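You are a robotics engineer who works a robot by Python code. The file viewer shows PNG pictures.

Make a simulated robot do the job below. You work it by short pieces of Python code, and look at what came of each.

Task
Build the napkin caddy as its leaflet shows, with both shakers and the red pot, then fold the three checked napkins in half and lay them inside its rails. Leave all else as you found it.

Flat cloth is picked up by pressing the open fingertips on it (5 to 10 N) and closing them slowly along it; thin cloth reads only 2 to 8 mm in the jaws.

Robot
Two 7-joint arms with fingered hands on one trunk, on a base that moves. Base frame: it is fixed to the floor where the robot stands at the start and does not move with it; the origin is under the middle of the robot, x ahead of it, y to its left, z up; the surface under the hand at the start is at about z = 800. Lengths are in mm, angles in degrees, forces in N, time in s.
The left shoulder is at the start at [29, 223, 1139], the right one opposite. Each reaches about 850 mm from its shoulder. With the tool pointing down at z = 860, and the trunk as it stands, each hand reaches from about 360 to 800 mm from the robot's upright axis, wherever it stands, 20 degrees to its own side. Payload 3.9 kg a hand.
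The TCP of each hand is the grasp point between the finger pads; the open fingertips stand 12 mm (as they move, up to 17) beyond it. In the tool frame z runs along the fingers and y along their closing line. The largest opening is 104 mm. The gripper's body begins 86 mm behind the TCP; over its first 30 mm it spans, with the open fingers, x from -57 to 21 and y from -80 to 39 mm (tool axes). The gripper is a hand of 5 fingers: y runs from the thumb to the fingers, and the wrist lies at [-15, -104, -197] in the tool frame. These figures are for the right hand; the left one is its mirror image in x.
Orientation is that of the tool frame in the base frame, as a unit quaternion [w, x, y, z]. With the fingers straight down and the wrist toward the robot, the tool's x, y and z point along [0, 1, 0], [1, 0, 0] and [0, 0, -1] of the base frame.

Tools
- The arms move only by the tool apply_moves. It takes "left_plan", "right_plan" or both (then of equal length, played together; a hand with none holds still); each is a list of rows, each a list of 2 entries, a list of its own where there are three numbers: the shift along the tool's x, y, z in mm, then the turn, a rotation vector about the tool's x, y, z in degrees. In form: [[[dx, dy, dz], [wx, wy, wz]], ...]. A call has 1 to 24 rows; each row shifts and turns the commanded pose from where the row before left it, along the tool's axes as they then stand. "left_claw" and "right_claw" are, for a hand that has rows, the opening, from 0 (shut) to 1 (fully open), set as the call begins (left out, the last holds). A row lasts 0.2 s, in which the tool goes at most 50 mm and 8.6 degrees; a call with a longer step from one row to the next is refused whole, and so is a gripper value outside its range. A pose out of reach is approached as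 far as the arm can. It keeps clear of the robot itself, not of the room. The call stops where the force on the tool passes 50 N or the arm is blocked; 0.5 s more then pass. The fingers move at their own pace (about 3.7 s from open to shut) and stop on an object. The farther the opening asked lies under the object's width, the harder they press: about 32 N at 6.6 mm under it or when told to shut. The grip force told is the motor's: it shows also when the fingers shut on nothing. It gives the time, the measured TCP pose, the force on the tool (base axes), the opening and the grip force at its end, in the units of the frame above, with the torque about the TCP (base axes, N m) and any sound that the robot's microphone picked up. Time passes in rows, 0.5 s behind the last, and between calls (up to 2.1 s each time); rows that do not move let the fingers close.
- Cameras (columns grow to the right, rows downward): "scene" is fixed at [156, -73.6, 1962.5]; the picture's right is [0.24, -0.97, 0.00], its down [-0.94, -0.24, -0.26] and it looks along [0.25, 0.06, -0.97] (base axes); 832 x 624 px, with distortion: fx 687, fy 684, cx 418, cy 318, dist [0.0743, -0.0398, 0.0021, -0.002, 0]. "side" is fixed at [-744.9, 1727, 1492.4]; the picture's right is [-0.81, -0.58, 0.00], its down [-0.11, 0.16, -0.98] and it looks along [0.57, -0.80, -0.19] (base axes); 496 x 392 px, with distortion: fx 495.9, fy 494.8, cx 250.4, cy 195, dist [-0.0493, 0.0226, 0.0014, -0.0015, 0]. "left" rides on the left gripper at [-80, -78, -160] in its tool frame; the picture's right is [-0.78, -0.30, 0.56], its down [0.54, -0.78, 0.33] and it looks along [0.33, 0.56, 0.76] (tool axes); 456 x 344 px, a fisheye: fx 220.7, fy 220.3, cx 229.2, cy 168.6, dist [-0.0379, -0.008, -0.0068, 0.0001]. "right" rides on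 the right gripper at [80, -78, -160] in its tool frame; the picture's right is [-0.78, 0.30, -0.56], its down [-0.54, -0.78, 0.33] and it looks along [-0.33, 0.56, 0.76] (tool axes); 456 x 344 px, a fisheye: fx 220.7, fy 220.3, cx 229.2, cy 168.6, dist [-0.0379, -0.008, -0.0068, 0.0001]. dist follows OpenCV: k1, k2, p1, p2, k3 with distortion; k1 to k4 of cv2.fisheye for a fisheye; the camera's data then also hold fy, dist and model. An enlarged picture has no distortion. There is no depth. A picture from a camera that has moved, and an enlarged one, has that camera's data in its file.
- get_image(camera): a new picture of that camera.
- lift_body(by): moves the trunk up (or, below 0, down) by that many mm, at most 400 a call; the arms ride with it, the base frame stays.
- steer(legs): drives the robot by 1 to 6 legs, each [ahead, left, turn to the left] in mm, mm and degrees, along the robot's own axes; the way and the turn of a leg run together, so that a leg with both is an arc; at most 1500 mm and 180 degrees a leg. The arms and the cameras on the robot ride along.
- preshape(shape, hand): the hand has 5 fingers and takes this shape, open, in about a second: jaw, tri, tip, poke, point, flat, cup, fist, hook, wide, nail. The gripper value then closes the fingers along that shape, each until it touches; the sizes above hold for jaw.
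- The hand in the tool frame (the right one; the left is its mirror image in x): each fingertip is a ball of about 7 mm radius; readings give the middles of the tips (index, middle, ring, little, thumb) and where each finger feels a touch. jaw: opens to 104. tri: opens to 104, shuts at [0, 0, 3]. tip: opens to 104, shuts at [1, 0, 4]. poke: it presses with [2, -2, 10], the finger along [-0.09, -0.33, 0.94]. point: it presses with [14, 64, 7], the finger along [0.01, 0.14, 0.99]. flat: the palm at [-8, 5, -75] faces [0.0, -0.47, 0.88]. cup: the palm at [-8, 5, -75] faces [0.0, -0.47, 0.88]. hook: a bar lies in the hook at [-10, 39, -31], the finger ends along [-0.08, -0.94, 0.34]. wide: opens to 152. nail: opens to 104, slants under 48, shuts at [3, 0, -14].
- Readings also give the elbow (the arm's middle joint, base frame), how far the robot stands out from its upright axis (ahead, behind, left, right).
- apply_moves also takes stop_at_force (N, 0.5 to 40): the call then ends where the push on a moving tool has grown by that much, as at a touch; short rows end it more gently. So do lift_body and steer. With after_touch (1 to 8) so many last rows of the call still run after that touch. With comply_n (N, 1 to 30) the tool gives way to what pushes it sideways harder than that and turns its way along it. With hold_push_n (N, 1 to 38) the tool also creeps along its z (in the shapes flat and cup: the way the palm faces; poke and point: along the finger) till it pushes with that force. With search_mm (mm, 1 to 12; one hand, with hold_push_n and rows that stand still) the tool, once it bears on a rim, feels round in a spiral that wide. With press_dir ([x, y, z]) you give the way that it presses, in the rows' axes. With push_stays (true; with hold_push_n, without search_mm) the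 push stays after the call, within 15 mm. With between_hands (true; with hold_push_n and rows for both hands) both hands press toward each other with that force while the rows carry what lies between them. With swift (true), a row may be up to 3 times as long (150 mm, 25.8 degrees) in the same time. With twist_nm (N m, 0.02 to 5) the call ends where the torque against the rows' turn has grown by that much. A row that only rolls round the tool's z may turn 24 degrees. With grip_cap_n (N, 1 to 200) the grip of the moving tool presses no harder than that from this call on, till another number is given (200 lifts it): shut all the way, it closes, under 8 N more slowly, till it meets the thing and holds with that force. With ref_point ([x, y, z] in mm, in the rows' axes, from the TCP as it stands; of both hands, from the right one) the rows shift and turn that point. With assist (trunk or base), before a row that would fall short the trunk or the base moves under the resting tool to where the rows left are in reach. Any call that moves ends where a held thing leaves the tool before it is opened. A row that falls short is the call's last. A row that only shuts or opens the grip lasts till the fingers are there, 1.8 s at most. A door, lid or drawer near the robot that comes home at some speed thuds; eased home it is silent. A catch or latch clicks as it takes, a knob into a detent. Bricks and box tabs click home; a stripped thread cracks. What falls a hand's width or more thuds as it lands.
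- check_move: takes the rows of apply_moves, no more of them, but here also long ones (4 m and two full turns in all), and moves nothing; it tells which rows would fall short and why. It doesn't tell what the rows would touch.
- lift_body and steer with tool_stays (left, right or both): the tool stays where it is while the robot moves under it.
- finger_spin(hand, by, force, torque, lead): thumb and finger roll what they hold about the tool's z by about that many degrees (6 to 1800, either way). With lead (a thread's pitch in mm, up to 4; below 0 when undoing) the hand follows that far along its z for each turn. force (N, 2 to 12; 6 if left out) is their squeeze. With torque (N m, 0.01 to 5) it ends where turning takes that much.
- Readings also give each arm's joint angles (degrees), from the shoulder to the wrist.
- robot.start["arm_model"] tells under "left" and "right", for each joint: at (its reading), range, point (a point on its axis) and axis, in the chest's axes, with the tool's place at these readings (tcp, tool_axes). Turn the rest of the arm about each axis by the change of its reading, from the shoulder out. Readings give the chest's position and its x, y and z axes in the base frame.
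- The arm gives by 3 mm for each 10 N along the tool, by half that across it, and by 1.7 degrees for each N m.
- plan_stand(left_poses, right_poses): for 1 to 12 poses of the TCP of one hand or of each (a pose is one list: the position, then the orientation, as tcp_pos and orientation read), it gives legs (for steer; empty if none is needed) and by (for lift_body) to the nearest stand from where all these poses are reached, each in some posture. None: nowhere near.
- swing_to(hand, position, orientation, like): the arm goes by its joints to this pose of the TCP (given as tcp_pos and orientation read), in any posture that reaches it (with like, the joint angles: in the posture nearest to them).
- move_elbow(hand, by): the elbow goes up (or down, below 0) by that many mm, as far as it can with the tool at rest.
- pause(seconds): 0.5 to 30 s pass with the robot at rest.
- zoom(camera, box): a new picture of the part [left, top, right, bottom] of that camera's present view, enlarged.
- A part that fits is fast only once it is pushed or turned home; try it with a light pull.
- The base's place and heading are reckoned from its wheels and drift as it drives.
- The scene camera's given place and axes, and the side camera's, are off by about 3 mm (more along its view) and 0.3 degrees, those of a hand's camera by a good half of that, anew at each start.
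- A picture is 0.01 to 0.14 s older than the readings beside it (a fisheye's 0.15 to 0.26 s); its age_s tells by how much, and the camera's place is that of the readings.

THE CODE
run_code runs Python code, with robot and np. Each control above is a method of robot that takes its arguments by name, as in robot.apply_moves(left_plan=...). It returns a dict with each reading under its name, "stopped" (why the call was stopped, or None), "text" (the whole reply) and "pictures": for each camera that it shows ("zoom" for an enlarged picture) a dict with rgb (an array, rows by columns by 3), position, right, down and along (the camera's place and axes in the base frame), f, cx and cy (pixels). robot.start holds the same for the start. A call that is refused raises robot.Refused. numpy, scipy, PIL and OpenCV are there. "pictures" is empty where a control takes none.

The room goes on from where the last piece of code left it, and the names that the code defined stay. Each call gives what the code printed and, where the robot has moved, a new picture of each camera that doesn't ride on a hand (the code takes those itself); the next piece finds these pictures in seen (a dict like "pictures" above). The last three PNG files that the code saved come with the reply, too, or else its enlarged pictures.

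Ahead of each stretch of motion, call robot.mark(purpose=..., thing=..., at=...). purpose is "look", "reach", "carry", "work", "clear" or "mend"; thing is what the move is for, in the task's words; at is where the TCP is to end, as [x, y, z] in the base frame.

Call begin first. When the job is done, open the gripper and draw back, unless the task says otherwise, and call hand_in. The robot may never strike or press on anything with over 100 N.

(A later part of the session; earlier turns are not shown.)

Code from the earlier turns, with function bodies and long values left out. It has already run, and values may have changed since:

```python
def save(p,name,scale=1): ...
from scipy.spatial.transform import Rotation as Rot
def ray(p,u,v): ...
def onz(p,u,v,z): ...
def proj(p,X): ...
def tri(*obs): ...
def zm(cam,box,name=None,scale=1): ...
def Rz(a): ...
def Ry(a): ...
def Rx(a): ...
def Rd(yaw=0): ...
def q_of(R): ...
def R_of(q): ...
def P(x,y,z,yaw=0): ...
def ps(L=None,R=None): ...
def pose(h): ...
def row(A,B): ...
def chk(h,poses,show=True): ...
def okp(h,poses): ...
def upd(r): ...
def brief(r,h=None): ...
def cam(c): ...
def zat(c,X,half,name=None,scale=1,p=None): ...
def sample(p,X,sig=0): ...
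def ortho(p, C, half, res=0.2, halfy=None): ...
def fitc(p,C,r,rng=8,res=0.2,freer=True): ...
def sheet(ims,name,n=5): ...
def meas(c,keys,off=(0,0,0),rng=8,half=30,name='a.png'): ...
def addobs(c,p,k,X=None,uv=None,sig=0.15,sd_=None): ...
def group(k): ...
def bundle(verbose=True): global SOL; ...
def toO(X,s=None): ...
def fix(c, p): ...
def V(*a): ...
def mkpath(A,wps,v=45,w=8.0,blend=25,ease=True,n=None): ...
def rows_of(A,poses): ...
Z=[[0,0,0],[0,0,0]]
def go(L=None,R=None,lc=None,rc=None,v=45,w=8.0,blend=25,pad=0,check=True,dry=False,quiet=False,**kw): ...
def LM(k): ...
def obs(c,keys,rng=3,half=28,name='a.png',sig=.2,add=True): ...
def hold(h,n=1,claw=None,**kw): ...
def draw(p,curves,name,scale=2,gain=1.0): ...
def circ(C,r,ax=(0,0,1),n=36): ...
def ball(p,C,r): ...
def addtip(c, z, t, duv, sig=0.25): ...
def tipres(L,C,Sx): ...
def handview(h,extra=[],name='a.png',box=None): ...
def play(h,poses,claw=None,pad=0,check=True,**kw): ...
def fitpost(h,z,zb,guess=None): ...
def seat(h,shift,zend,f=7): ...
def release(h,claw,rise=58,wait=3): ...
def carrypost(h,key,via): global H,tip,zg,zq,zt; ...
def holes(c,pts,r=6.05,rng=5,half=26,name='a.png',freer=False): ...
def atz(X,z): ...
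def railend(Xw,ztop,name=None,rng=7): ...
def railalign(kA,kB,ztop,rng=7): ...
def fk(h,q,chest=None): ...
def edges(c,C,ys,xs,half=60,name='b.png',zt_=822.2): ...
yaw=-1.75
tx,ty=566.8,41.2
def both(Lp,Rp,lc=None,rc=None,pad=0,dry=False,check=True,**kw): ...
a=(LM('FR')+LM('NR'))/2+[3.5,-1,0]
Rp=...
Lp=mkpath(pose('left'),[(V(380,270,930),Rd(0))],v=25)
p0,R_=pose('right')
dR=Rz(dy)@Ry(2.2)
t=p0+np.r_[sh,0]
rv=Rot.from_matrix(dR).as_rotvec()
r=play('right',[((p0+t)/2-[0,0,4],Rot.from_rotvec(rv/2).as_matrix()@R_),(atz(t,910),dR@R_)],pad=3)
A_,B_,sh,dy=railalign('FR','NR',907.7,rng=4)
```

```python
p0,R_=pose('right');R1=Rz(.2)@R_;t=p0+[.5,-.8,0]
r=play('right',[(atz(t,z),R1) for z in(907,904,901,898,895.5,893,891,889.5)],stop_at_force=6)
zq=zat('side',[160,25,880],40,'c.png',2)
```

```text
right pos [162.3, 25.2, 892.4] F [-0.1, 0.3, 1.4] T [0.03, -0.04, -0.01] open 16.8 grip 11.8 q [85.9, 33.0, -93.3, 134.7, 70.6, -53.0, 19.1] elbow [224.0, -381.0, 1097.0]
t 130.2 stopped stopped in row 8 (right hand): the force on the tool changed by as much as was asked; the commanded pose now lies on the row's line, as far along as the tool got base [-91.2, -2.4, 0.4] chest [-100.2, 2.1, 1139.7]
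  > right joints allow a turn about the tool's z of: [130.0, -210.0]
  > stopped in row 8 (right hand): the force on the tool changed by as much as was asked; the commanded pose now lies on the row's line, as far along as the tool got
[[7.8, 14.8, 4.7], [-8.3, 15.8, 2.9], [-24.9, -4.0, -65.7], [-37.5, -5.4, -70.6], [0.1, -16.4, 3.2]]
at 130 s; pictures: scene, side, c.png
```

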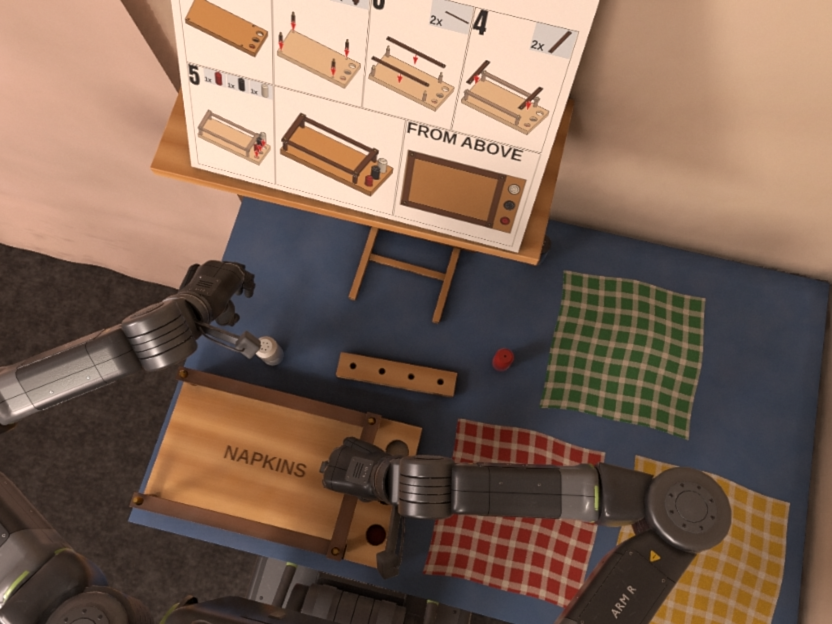

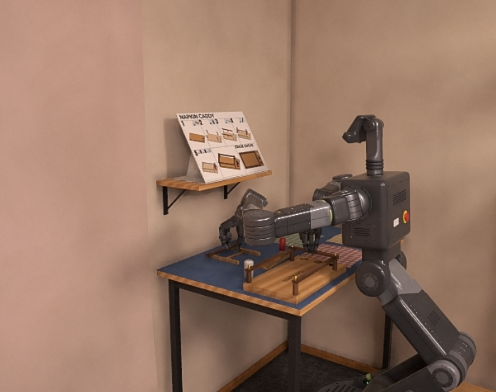

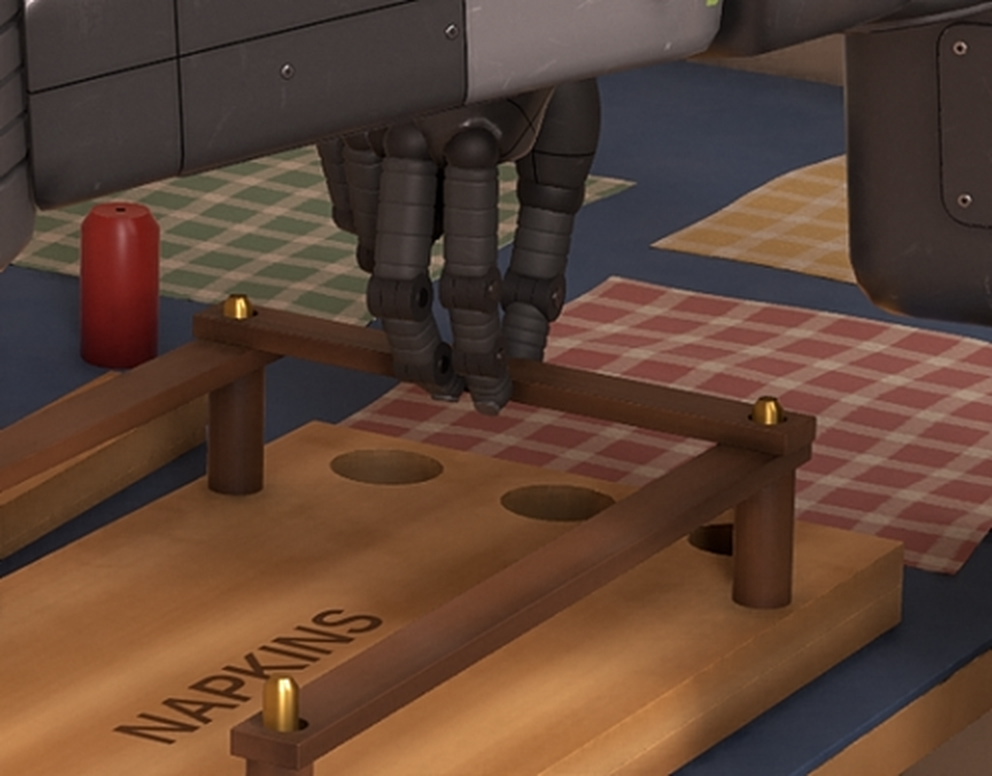

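```python
robot.mark(purpose='clear',thing='short rail',at=[162,25,925])
p0,R_=pose('right')
r=play('right',[(p0+[0,0,dz],R_) for dz in(0,0,0,10,28)],claw=0.29,pad=1)
a=(LM('S2l')+LM('S2r'))/2+[3,0,0];print(a)
robot.mark(purpose='reach',thing='short rail',at=[float(a[0]),float(a[1]),823])
p0,R_=pose('right')
Rp=mkpath(pose('right'),[(p0+[15,-25,15],Rd(85)),(V(380,-200,930),Rd(40)),(V(540,-205,900),Rd(25))],v=38,w=6)
Lp=mkpath(pose('left'),[(V(470,150,900),Rd(-1)),(V(560,70,870),Rd(-1.8)),(V(a[0],a[1],860),Rd(-1.8))],v=30,n=len(Rp))
r=both(Lp,Rp,rc=0.52,pad=3)
save(cam('left'),'b.png',2);save(cam('right'),'c.png',2)
hl,hr=holes('left',[atz(LM(k),823)+[3,0,0] for k in('S2l','S2r')],rng=6)
print('len',np.linalg.norm(hl-hr),'mid',(hl+hr)/2,'yaw',-np.degrees(np.arctan2(*(hl-hr)[:2])))
```

```text
right pos [162.6, 25.2, 920.0] F [-0.2, 0.0, 0.1] T [0.01, -0.04, -0.02] open 31.0 grip 0.0 q [89.2, 33.0, -90.2, 135.3, 75.9, -54.7, 19.3] elbow [226.0, -381.0, 1114.0]
t 132.7 stopped None base [-91.2, -2.4, 0.4] chest [-100.0, 2.1, 1139.8]
  > right joints allow a turn about the tool's z of: [30.0, -200.0]
[[7.7, 22.2, 4.1], [-7.5, 22.2, 3.3], [-25.3, -6.3, -56.3], [-36.1, -7.9, -61.6], [0.0, -22.4, 3.3]]
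[612.48  41.1  823.07]
left pos [612.3, 41.2, 860.0] F [0.2, 0.3, 0.1] T [-0.03, 0.03, -0.01] open 27.8 grip 0.0 q [81.6, 4.8, -78.3, 45.3, 48.7, -60.4, 44.4] elbow [259.0, 234.0, 1071.0]
right pos [540.5, -204.5, 899.1] F [-0.5, 0.0, 0.3] T [0.0, -0.06, -0.03] open 52.8 grip 0.1 q [89.0, 42.5, -89.2, 78.8, 78.1, -50.6, 15.0] elbow [196.0, -427.0, 1116.0]
t 136.8 stopped None base [-91.2, -2.4, 0.4] chest [-98.0, -0.3, 1139.7]
  > left joints allow a turn about the tool's z of: [40.0, -30.0]
  > right joints allow a turn about the tool's z of: [130.0, -70.0]
[[-9.1, 21.6, 3.9], [8.1, 21.1, 4.5], [25.3, -6.5, -56.8], [35.9, -7.6, -62.2], [-0.1, -21.9, 3.2]] [[8.0, 33.3, 4.6], [-7.3, 33.8, 3.4], [-25.3, -6.3, -56.3], [-36.1, -7.9, -61.6], [-1.0, -34.3, 3.1]]
[610.44 143.97 823.  ] d [-5.49  5.27]
[609.16 -55.58 823.  ] d [0.12 0.92]
len 199.55399203562914 mid [609.8   44.19 823.  ] yaw -0.36716748101431856
at 137 s; pictures: scene, side, b.png, c.png, a.png
```

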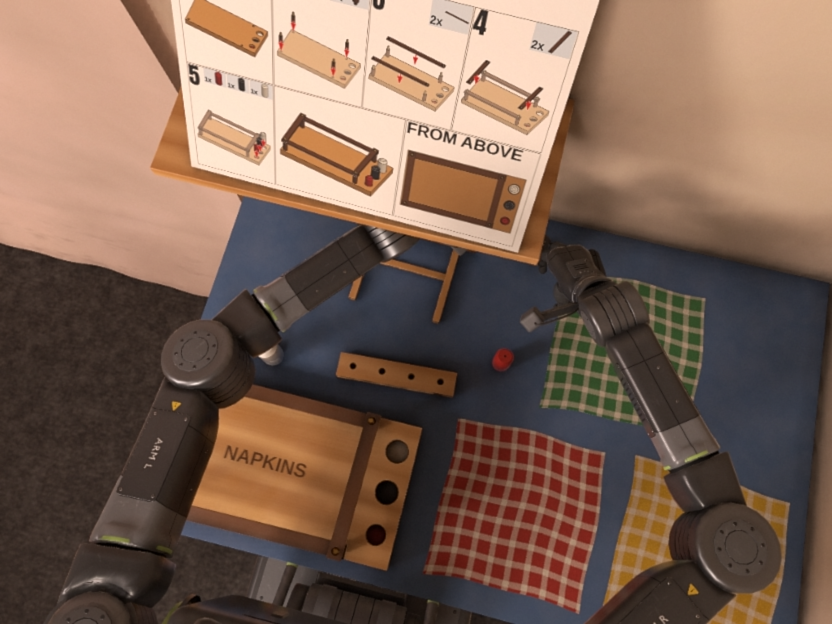

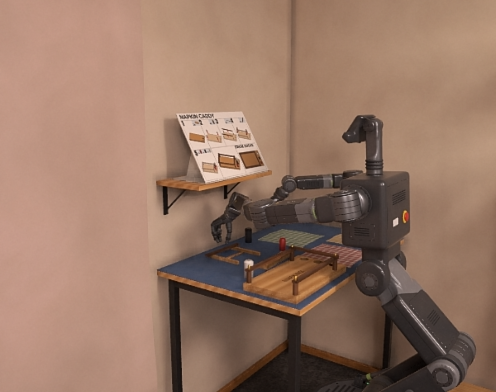

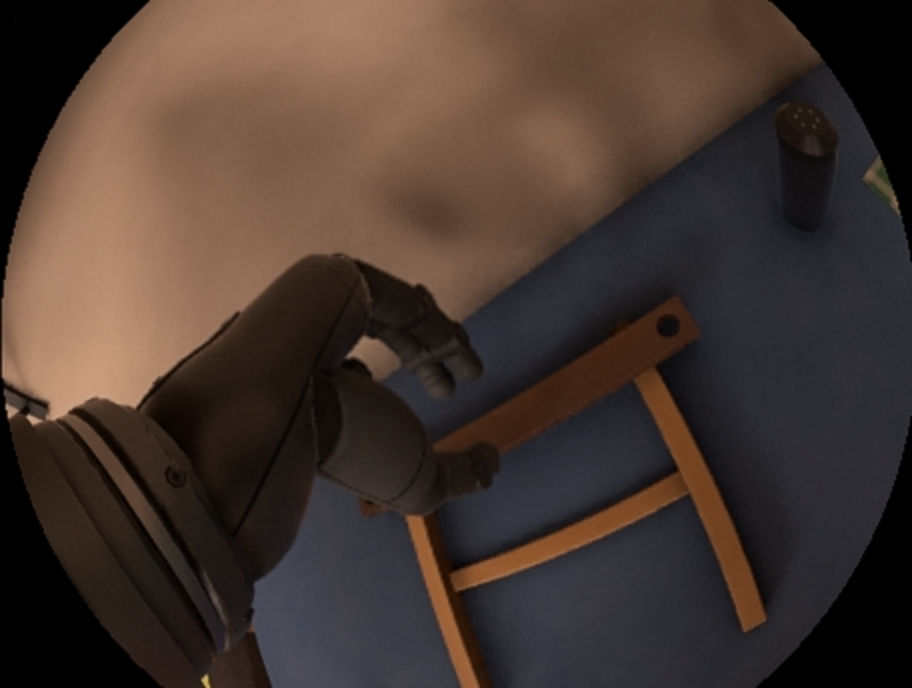

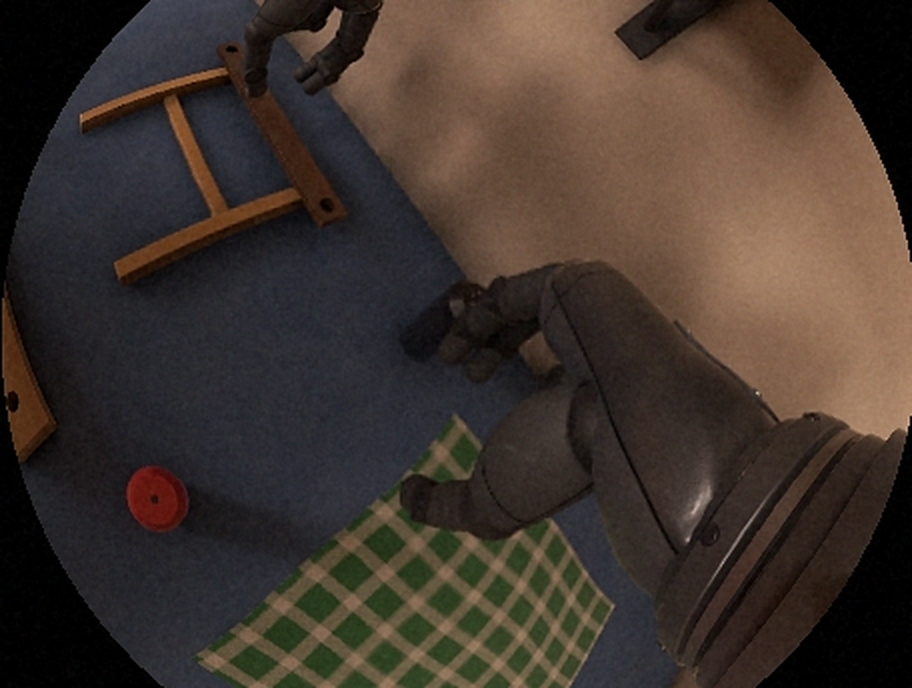

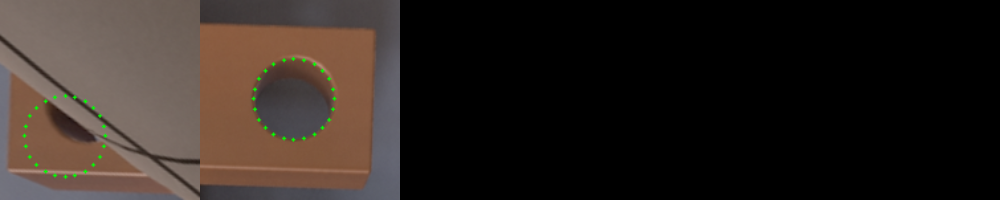

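```python
zk=zat('left',[626,-176,850],35,'c.png',2)
yaw=-1.9;tx,ty=612.4,41.7
r=play('left',[(V(tx,ty,z),Rd(yaw)) for z in(851,843,836,831,827,824.5,823.7)],stop_at_force=5,pad=1)
if r['stopped'] is None and r['left_tcp_pos'][2]<825.5:
    r=hold('left',5,0.0,grip_cap_n=12);print(r.get('left_touch'))
zt=handview('left',box=[170,160,300,290])
zq=zat('side',[612,-60,840],40,'b.png',2)
```

```text
left pos [612.9, 41.9, 823.6] F [0.3, 0.0, 0.2] T [0.01, 0.05, 0.01] open 27.8 grip 0.0 q [78.4, 3.6, -78.3, 41.8, 47.4, -56.1, 43.4] elbow [254.0, 228.0, 1054.0]
t 138.9 stopped None base [-91.2, -2.4, 0.4] chest [-98.0, -0.4, 1139.7]
  > left joints allow a turn about the tool's z of: [40.0, -30.0]
[[-9.1, 21.6, 3.9], [8.1, 21.1, 4.5], [25.3, -6.5, -56.8], [35.9, -7.6, -62.2], [-0.1, -21.9, 3.2]]
left pos [612.9, 41.8, 823.7] F [0.4, -0.1, 0.1] T [0.01, 0.04, 0.01] open 19.4 grip 12.1 q [78.4, 3.6, -78.3, 41.8, 47.4, -56.1, 43.4] elbow [254.0, 228.0, 1054.0]
t 140.7 stopped None base [-91.2, -2.4, 0.4] chest [-98.0, -0.4, 1139.7]
  > left joints allow a turn about the tool's z of: [40.0, -30.0]
[[-8.7, 16.5, 3.6], [8.6, 15.8, 3.4], [24.7, -5.3, -64.2], [36.0, -6.9, -68.8], [-0.2, -16.2, 1.9]]
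[[-9.7, 10.7, 3.5], [9.0, 10.7, 3.0], None, None, [0.5, -11.4, 2.9]]
at 141 s; pictures: scene, side, c.png, a.png, b.png
```

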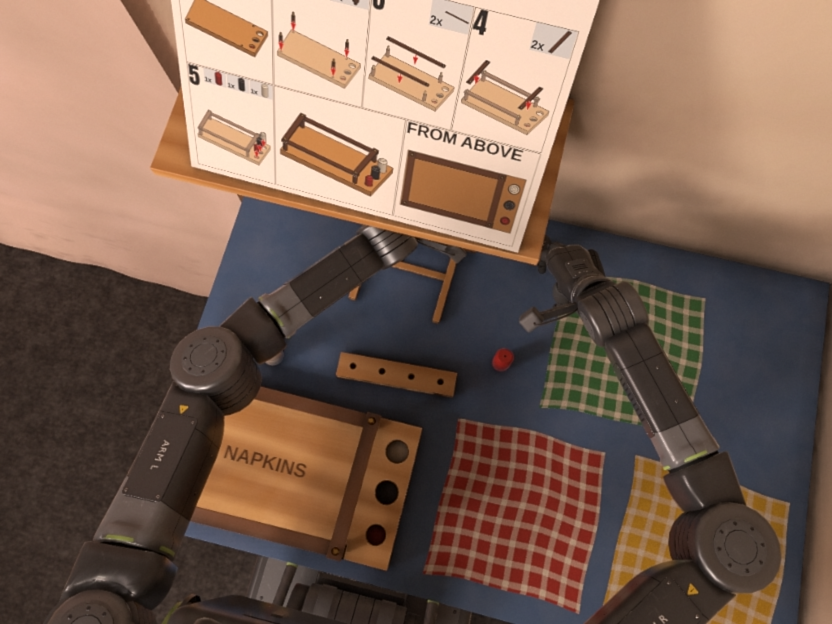

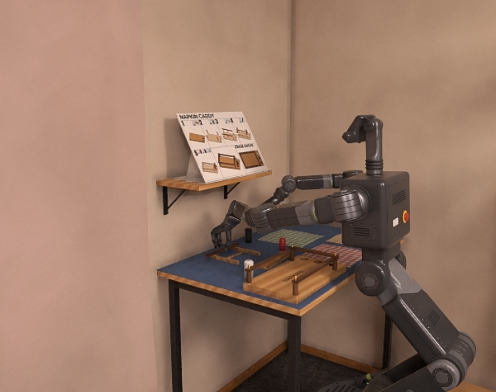

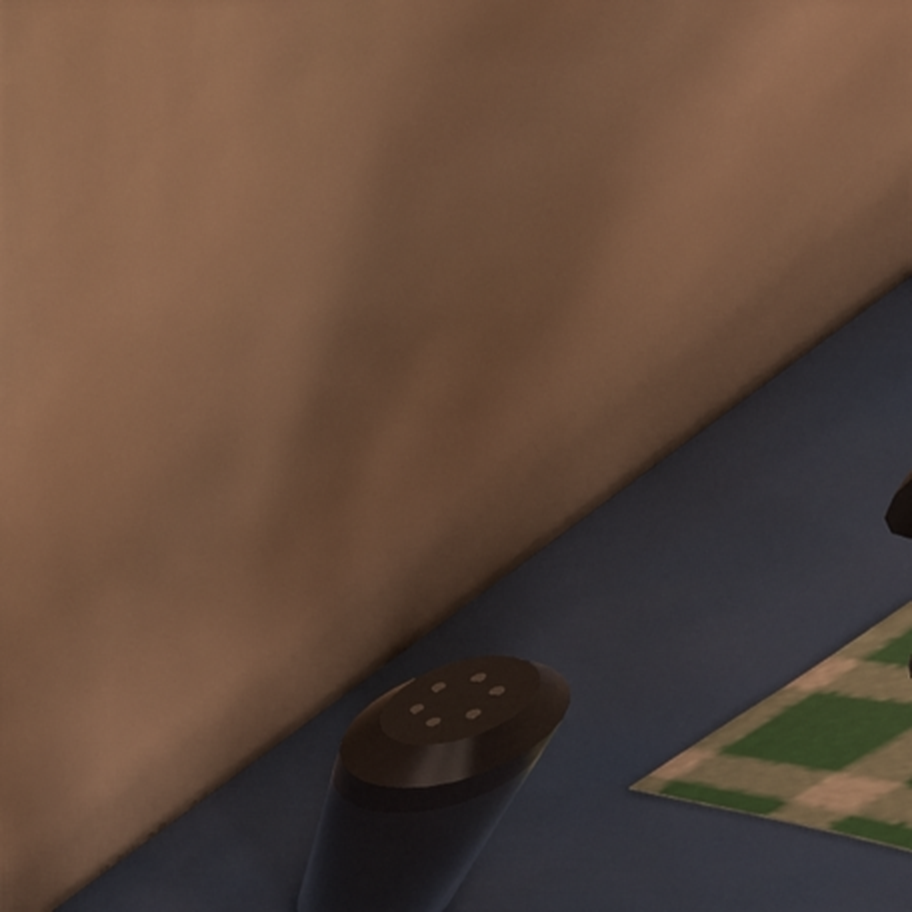

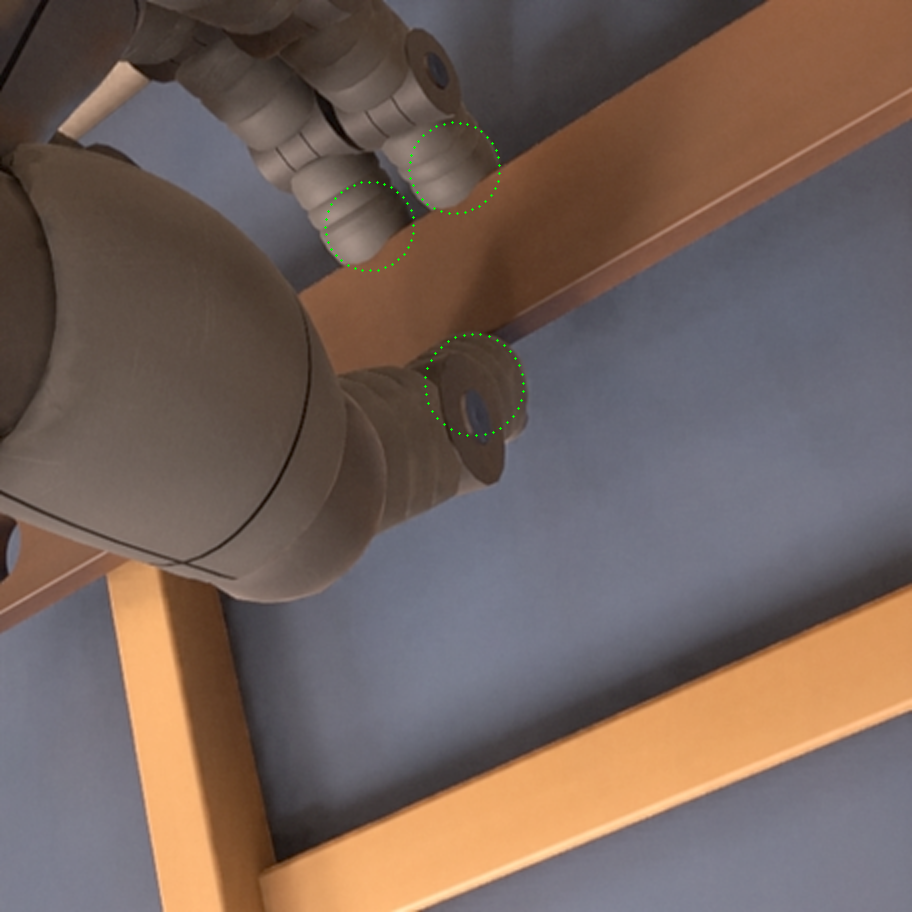

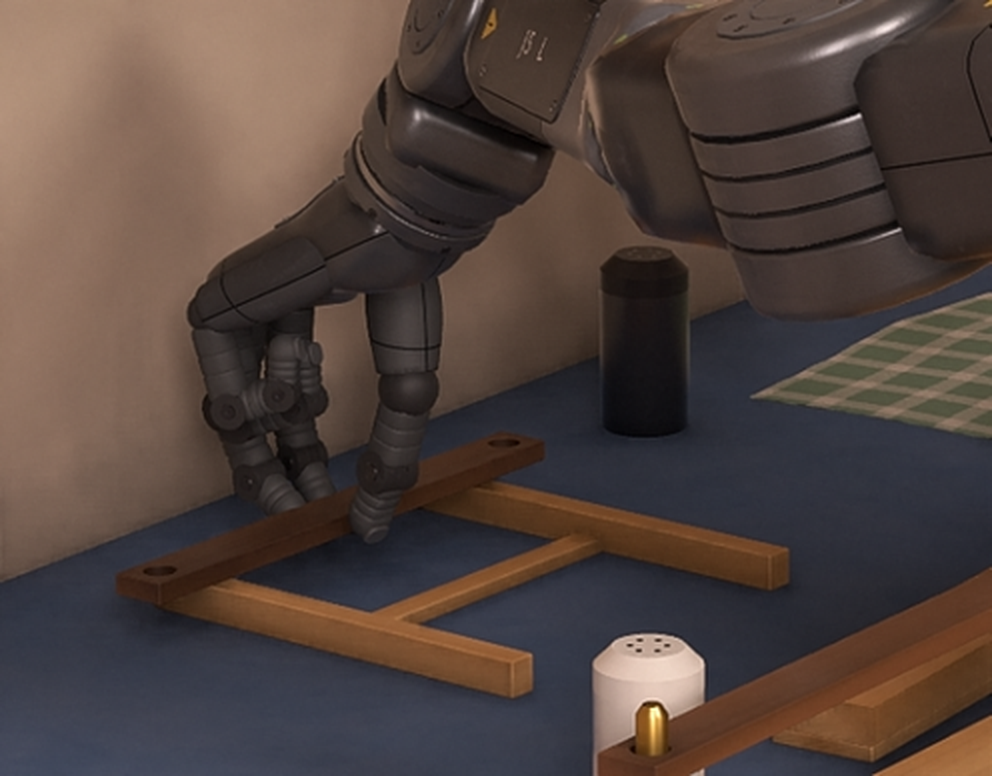

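```python
p0,R_=pose('left');a=(LM('FL')+LM('NL'))/2+[4,-.5,0];print(a)
robot.mark(purpose='carry',thing='short rail',at=[float(a[0]),float(a[1]),892])
Lp=[(p0+[0,0,dz],R_) for dz in(4,12,22)]
Lp+=mkpath(Lp[-1],[(V(520,80,875),Rd(-6)),(V(400,175,930),Rd(-35)),(V(a[0]+30,a[1]-15,930),Rd(-85)),(V(a[0],a[1],918),Rd(-90))],v=42,w=7.5,ease=True)
r=play('left',Lp,pad=3)
if r: A_,B_,sh,dy=railalign('FL','NL',916,rng=8)
zq=zat('side',[160,330,890],55,'c.png',2);save(cam('left'),'b.png',2)
```

```text
[161.34 330.36 831.66]
left pos [162.9, 333.1, 917.3] F [0.3, -0.1, -0.3] T [0.01, 0.03, -0.02] open 19.4 grip 11.9 q [73.1, 100.3, -76.3, 126.0, 124.8, -68.7, -73.6] elbow [-100.0, 550.0, 1156.0]
t 145.6 stopped None base [-91.2, -2.4, 0.4] chest [-100.4, 1.8, 1139.7]
  > left joints allow a turn about the tool's z of: [150.0, -50.0]
[[-8.7, 16.5, 3.6], [8.6, 15.8, 3.4], [25.2, -4.8, -64.8], [36.8, -5.8, -69.9], [-0.2, -16.2, 1.9]]
A [258.72 332.25 916.06] err [0.07 2.18] h 84.39999999999952
B [ 62.59 334.3  919.66] err [0.02 4.14] h 87.99999999999943
len 196.1801345596098 shift [-0.05 -3.16] dyaw 0.5741508710613346 slope -1.0514051624550045
at 146 s; pictures: scene, side, a.png, c.png, b.png
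```

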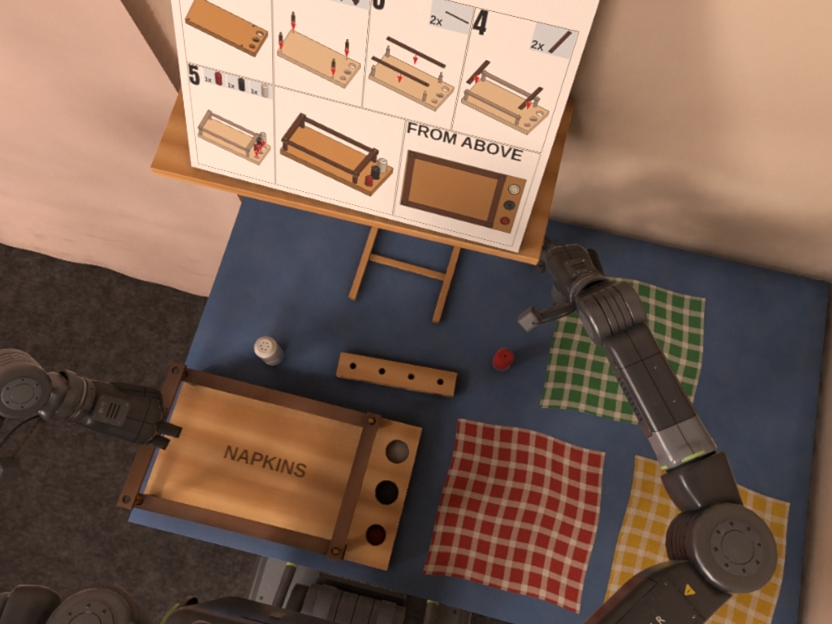

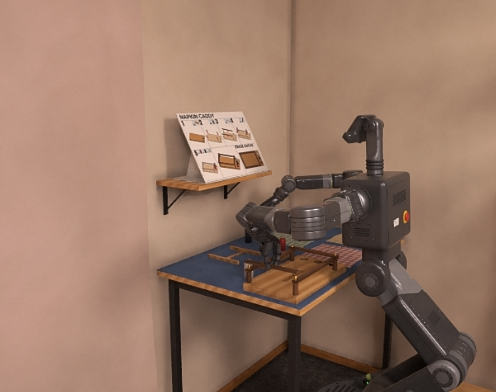

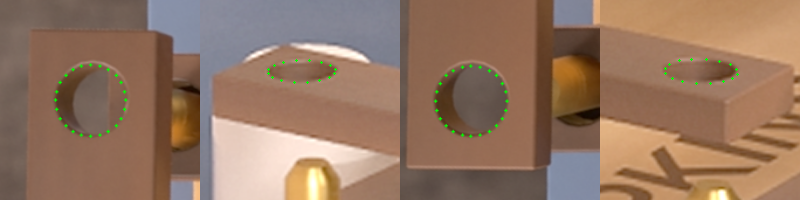

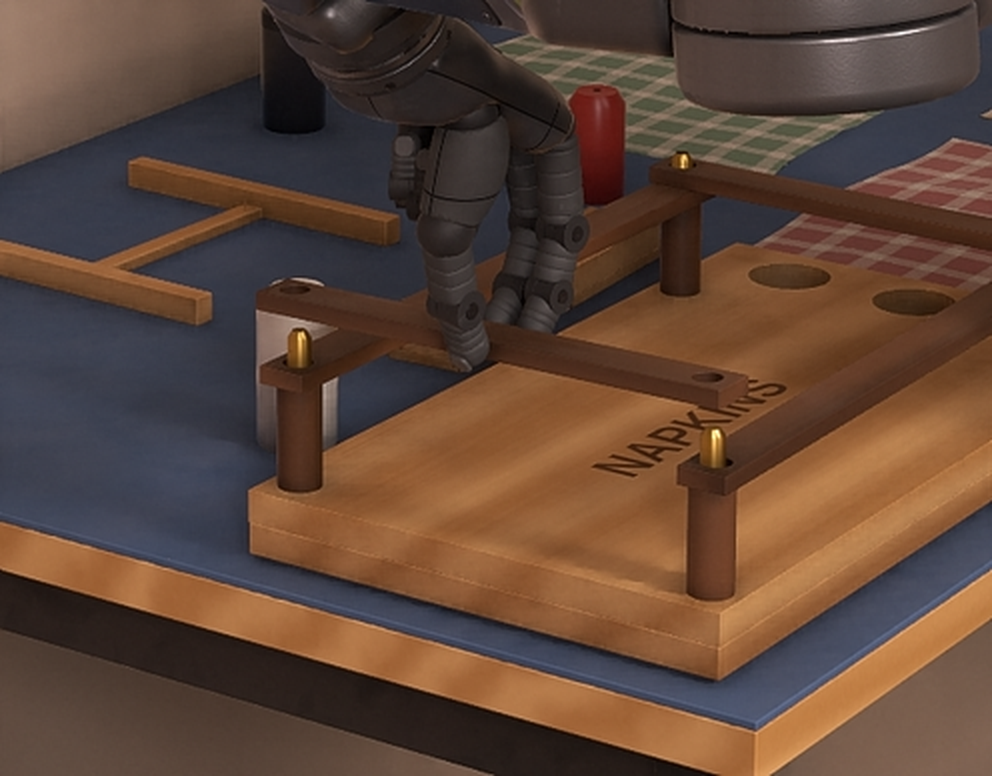

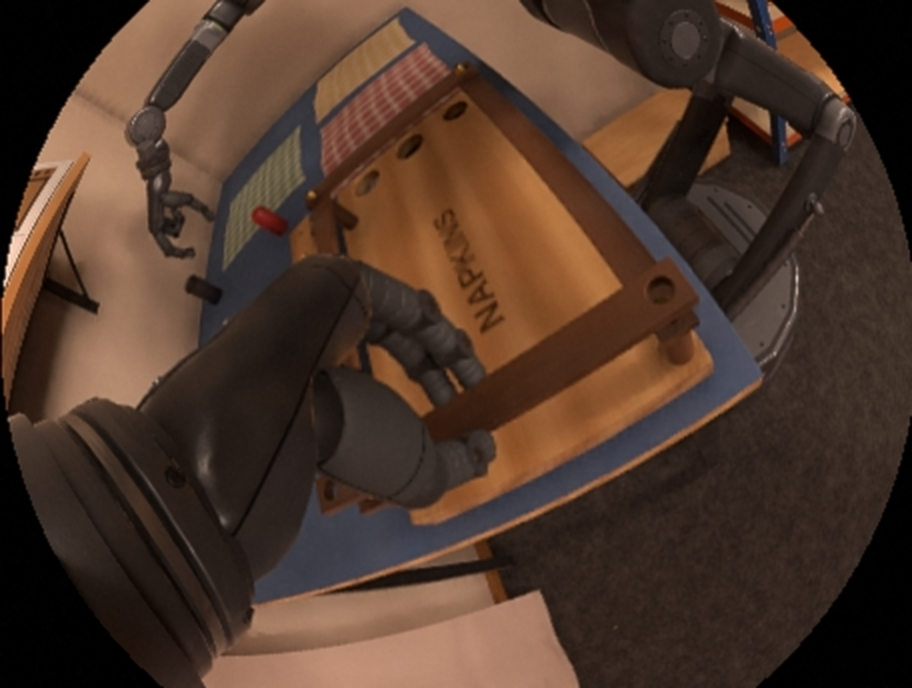

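```python
pv=fix('left',cam('left'));zfl=fix('left',zm('left',[280,20,440,190],'c.png',2))
for n,(u,v) in dict(blue=(781,166),woodA=(729,157),woodB=(690,184),woodC=(632,186)).items(): print(n,[onz(pv,u/2,v/2,z) for z in(0,100)])
for n,(u,v) in dict(a=(700,183),b=(750,207),c=(795,262),d=(799,320),e=(765,368)).items(): print(n,[onz(pv,u/2,v/2,z) for z in(200,250)])
p0,R_=pose('left');dR=Rz(dy)@Ry(-1.05);t=p0+np.r_[sh,0]
rv=Rot.from_matrix(dR).as_rotvec()
r=play('left',[((p0+t)/2-[0,0,3],Rot.from_rotvec(rv/2).as_matrix()@R_),(atz(t,908.5),dR@R_)],pad=3)
A_,B_,sh,dy=railalign('FL','NL',907.5,rng=4)
```

```text
blue [array([-627.56, -221.1 ,    0.  ]), array([-561.74, -162.36,  100.  ])]
woodA [array([-509.17, -356.37,    0.  ]), array([-454.33, -285.09,  100.  ])]
woodB [array([-333.53, -355.89,    0.  ]), array([-294.98, -284.66,  100.  ])]
woodC [array([-184.12, -475.03,    0.  ]), array([-159.41, -392.75,  100.  ])]
a [array([-278.97, -199.01,  200.  ]), array([-258.4 , -164.22,  250.  ])]
b [array([-333.56,  -64.29,  200.  ]), array([-309.89,  -37.16,  250.  ])]
c [array([-327.16,  109.97,  200.  ]), array([-303.86,  127.18,  250.  ])]
d [array([-247.05,  216.26,  200.  ]), array([-228.3 ,  227.42,  250.  ])]
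e [array([-121.77,  251.99,  200.  ]), array([-110.15,  261.11,  250.  ])]
left pos [162.4, 329.8, 908.3] F [0.2, -0.1, -0.2] T [0.02, 0.02, 0.0] open 19.4 grip 12.1 q [72.2, 100.8, -77.5, 127.2, 123.3, -65.6, -74.0] elbow [-103.0, 549.0, 1157.0]
t 146.9 stopped None base [-91.2, -2.4, 0.4] chest [-100.4, 1.8, 1139.7]
  > left joints allow a turn about the tool's z of: [160.0, -50.0]
[[-9.0, 16.1, 4.2], [8.6, 15.8, 3.4], [25.2, -4.8, -64.8], [36.8, -5.8, -69.9], [0.3, -16.2, 2.2]]
A [258.8  329.27 908.76] err [ 0.15 -0.8 ] h 77.09999999999934
B [ 62.58 329.44 908.36] err [ 0.02 -0.72] h 76.69999999999948
len 196.21618201374744 shift [-0.08  0.76] dyaw 0.024648610445041186 slope 0.11680133396754908
at 147 s; pictures: scene, side, c.png, a.png
```

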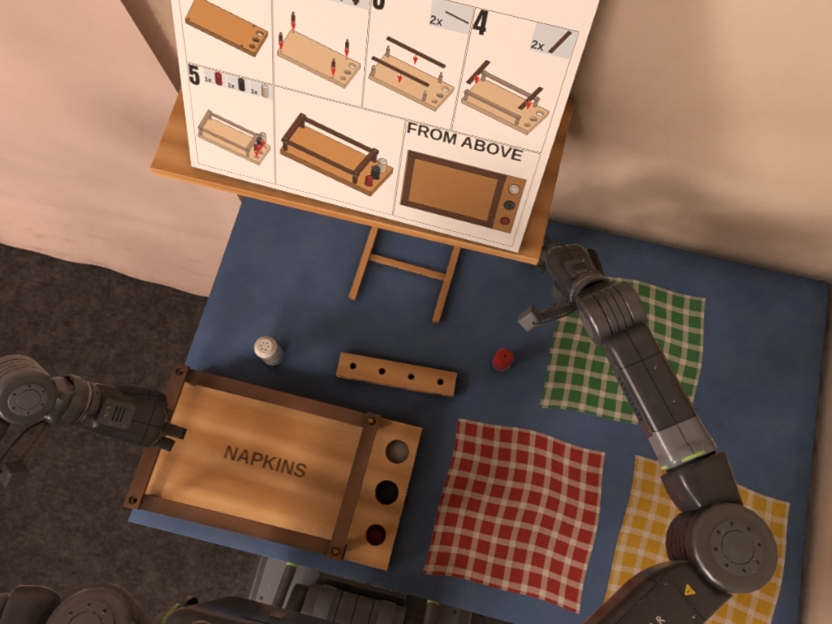

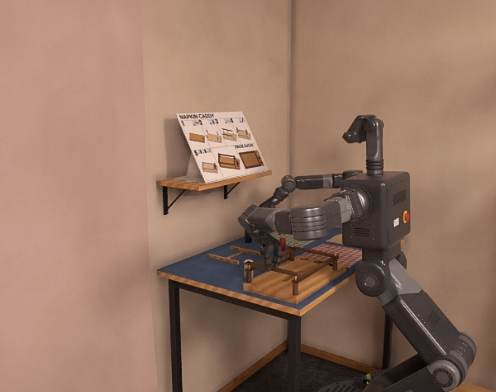

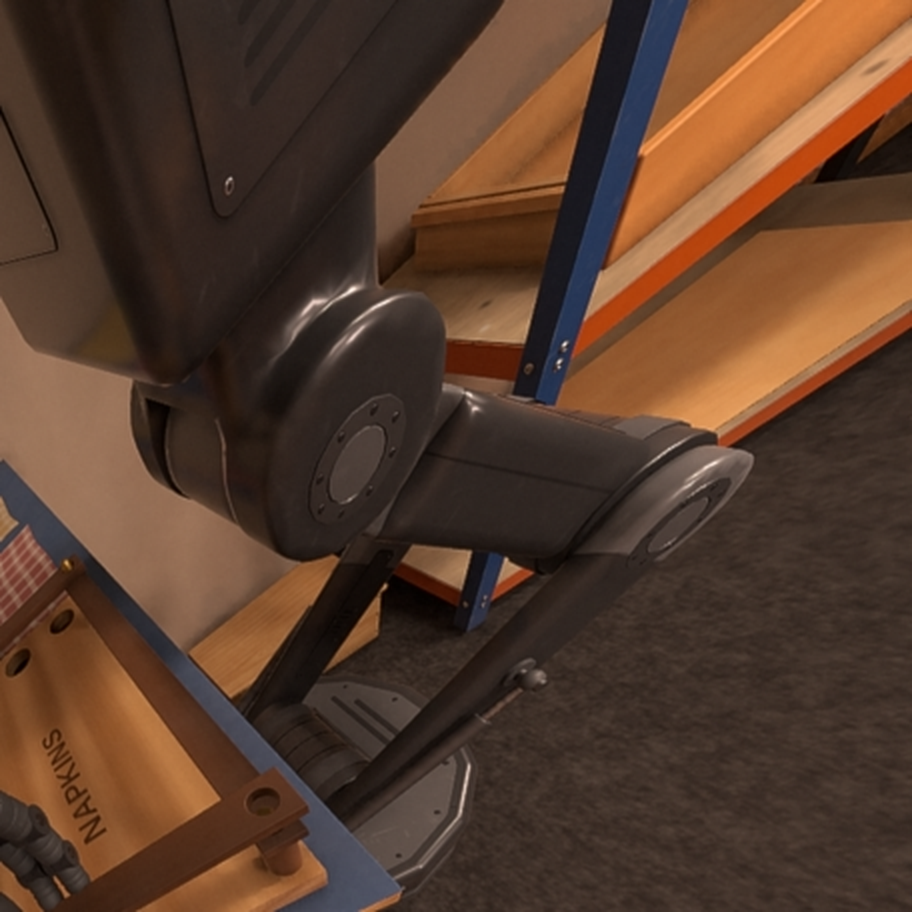

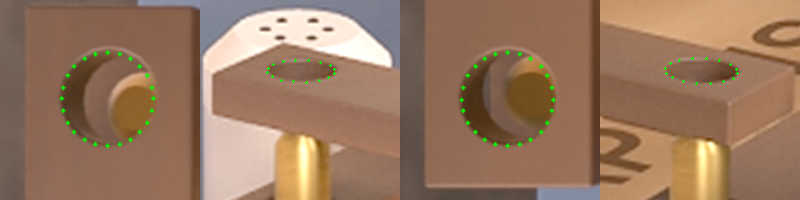

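```python
p0,R_=pose('left');t=p0+[0,.7,0]
r=play('left',[(atz(t,z),R_) for z in(906,903,900,897,894.5,892.5,890.5,888.5)],stop_at_force=6)
zq=zat('side',[160,330,880],45,'c.png',2)
zk2=zat('right',[626,-176,850],35,'b.png',2)
```

```text
left pos [163.3, 330.9, 904.7] F [0.4, 0.0, -0.2] T [0.0, 0.03, -0.01] open 19.1 grip 12.1 q [71.7, 100.6, -77.7, 126.9, 123.1, -65.2, -74.4] elbow [-102.0, 550.0, 1157.0]
t 148.2 stopped stopped in row 4 (left hand): the force on the tool changed by as much as was asked; the commanded pose now lies on the row's line, as far along as the tool got base [-91.2, -2.4, 0.4] chest [-100.2, 1.9, 1139.6]
  > left joints allow a turn about the tool's z of: [160.0, -50.0]
  > stopped in row 4 (left hand): the force on the tool changed by as much as was asked; the commanded pose now lies on the row's line, as far along as the tool got
[[-7.4, 16.1, 3.8], [9.5, 14.6, 3.1], [25.2, -4.8, -64.8], [36.8, -5.8, -69.9], [-1.6, -16.3, 3.6]]
at 148 s; pictures: scene, side, c.png, b.png
```

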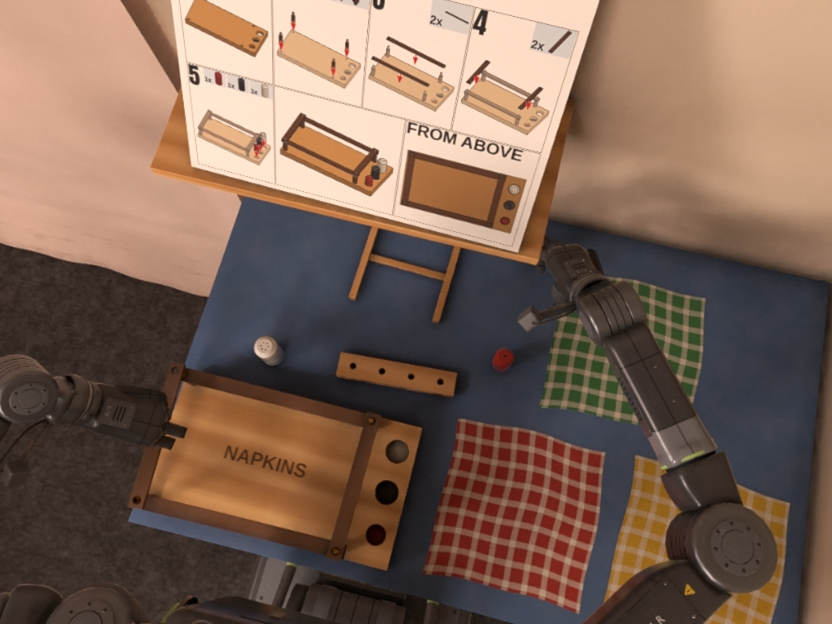

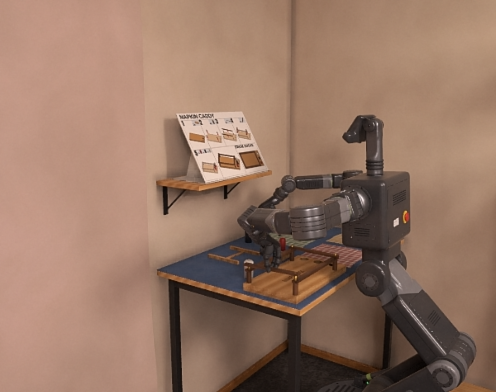

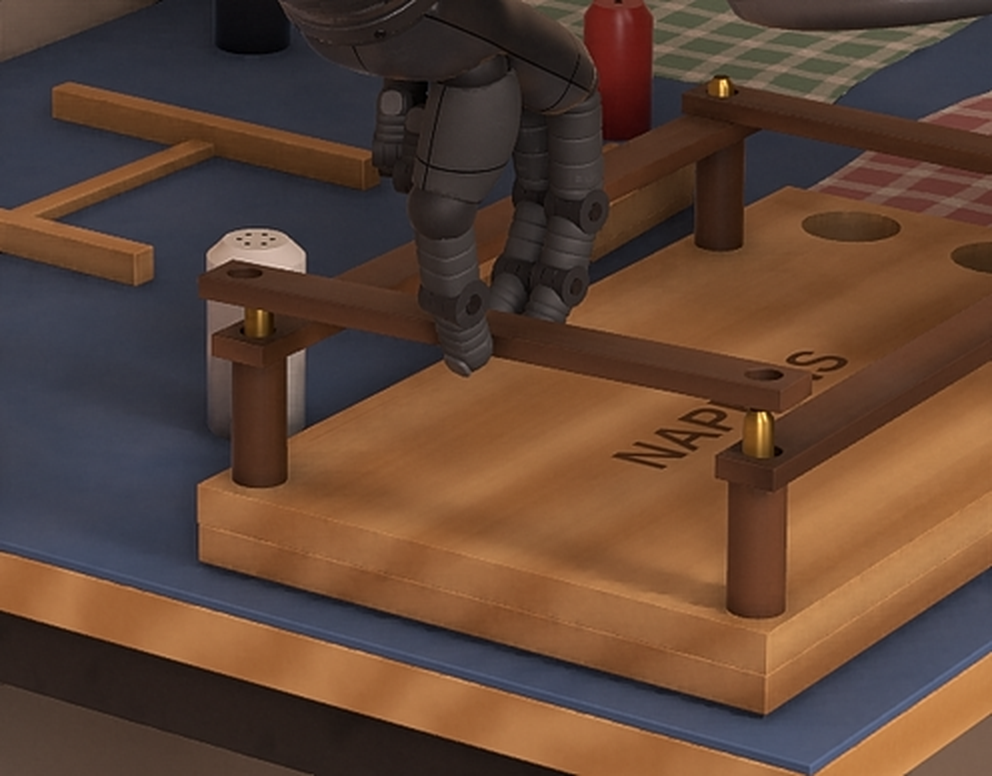

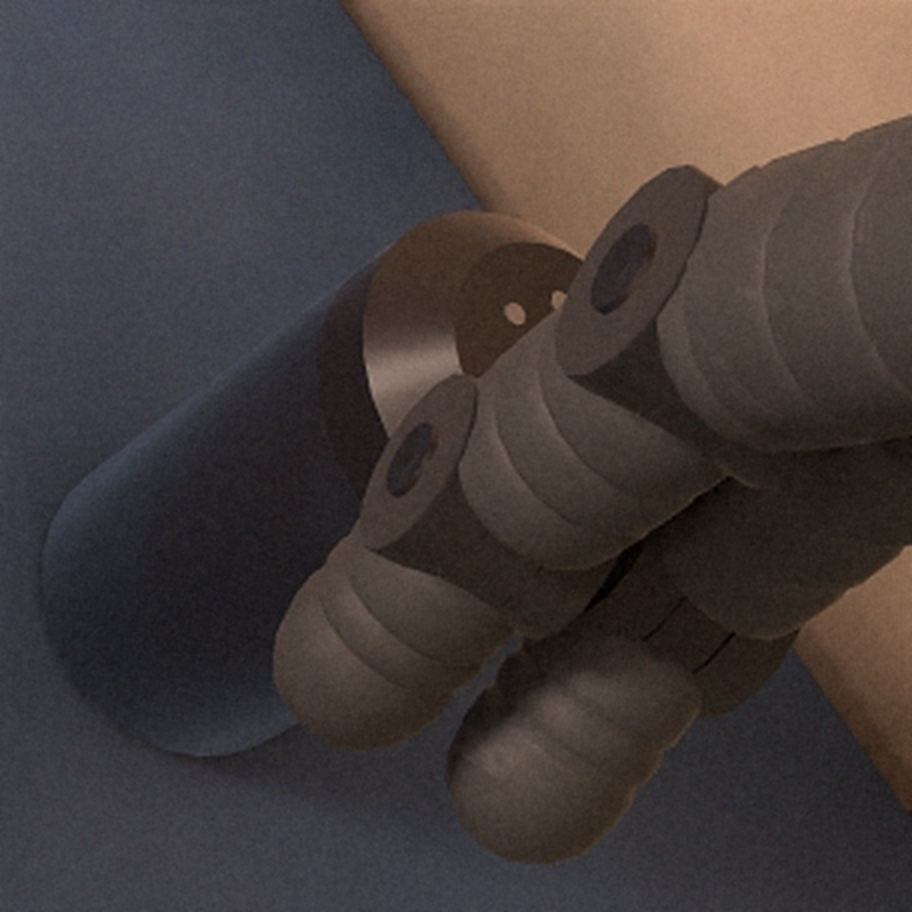

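```python
A_,B_,sh,dy=railalign('FL','NL',905,rng=6)
zt=zat('left',[62,330,900],30,'b.png',2)
```

```text
A [259.65 336.79 906.26] err [1.   6.71] h 74.59999999999934
B [ 63.76 324.3  907.46] err [ 1.19 -5.86] h 75.79999999999939
len 196.29149115232627 shift [-1.09 -0.43] dyaw -3.670998928013546 slope -0.3502695660014429
at 148 s; pictures: a.png, b.png
```

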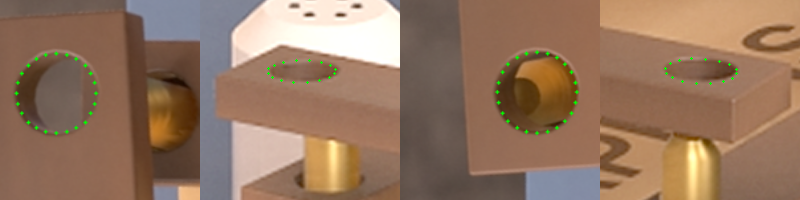

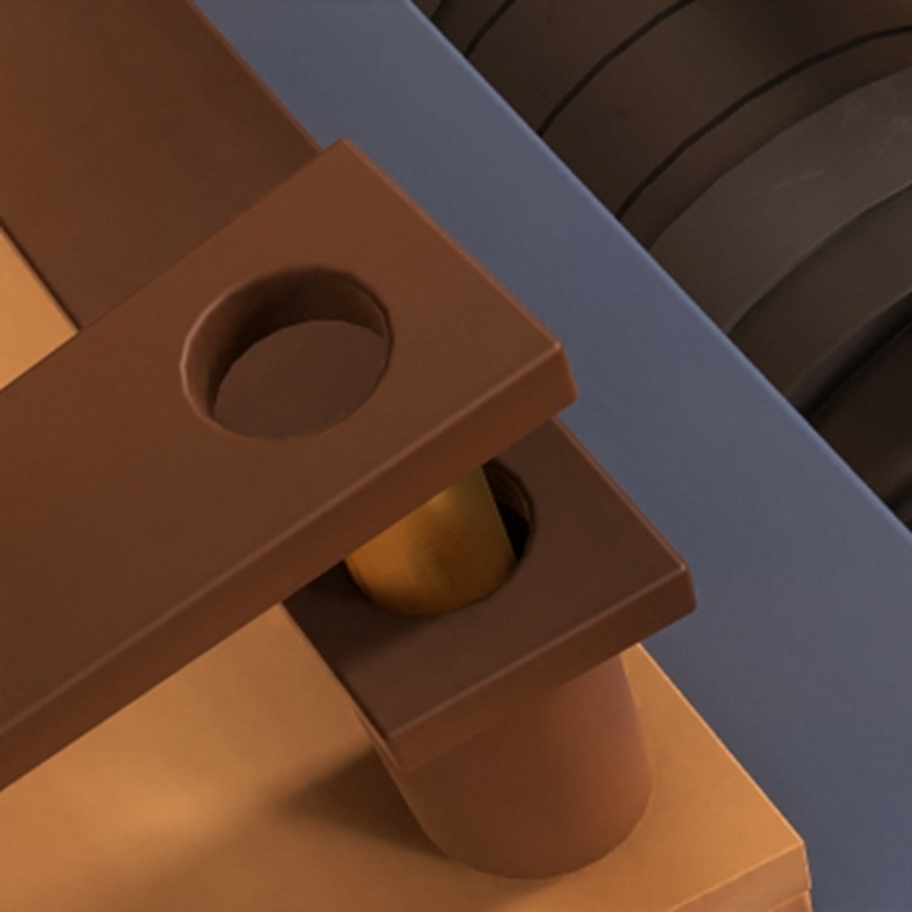

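```python
robot.mark(purpose='mend',thing='short rail',at=[162,330.5,892])
p0,R_=pose('left');t=p0+np.r_[sh,2]
r=play('left',[(p0+[0,0,2],Rz(dy*.2)@R_),(t,Rz(dy*.7)@R_),(t,Rz(dy)@R_)],pad=3)
A_,B_,sh,dy=railalign('FL','NL',906.5,rng=5)
```

```text
left pos [161.3, 330.4, 907.0] F [0.4, -0.1, -0.1] T [0.01, 0.04, -0.01] open 17.7 grip 12.7 q [71.9, 99.7, -77.2, 126.3, 124.0, -67.7, -77.0] elbow [-97.0, 550.0, 1155.0]
t 149.5 stopped None base [-91.2, -2.4, 0.4] chest [-100.4, 1.8, 1139.7]
  > left joints allow a turn about the tool's z of: [150.0, -50.0]
[[-8.7, 14.7, 4.1], [9.2, 16.7, 3.4], [25.2, -4.8, -64.8], [36.8, -5.8, -69.9], [1.1, -16.0, 3.2]]
A [261.97 326.93 907.36] err [ 3.31 -3.14] h 75.69999999999948
B [ 64.38 325.48 907.36] err [ 1.82 -4.68] h 75.69999999999948
len 197.58701979958286 shift [-2.57  3.91] dyaw -0.4471062826743548 slope 0.0
at 150 s; pictures: scene, side, a.png
```

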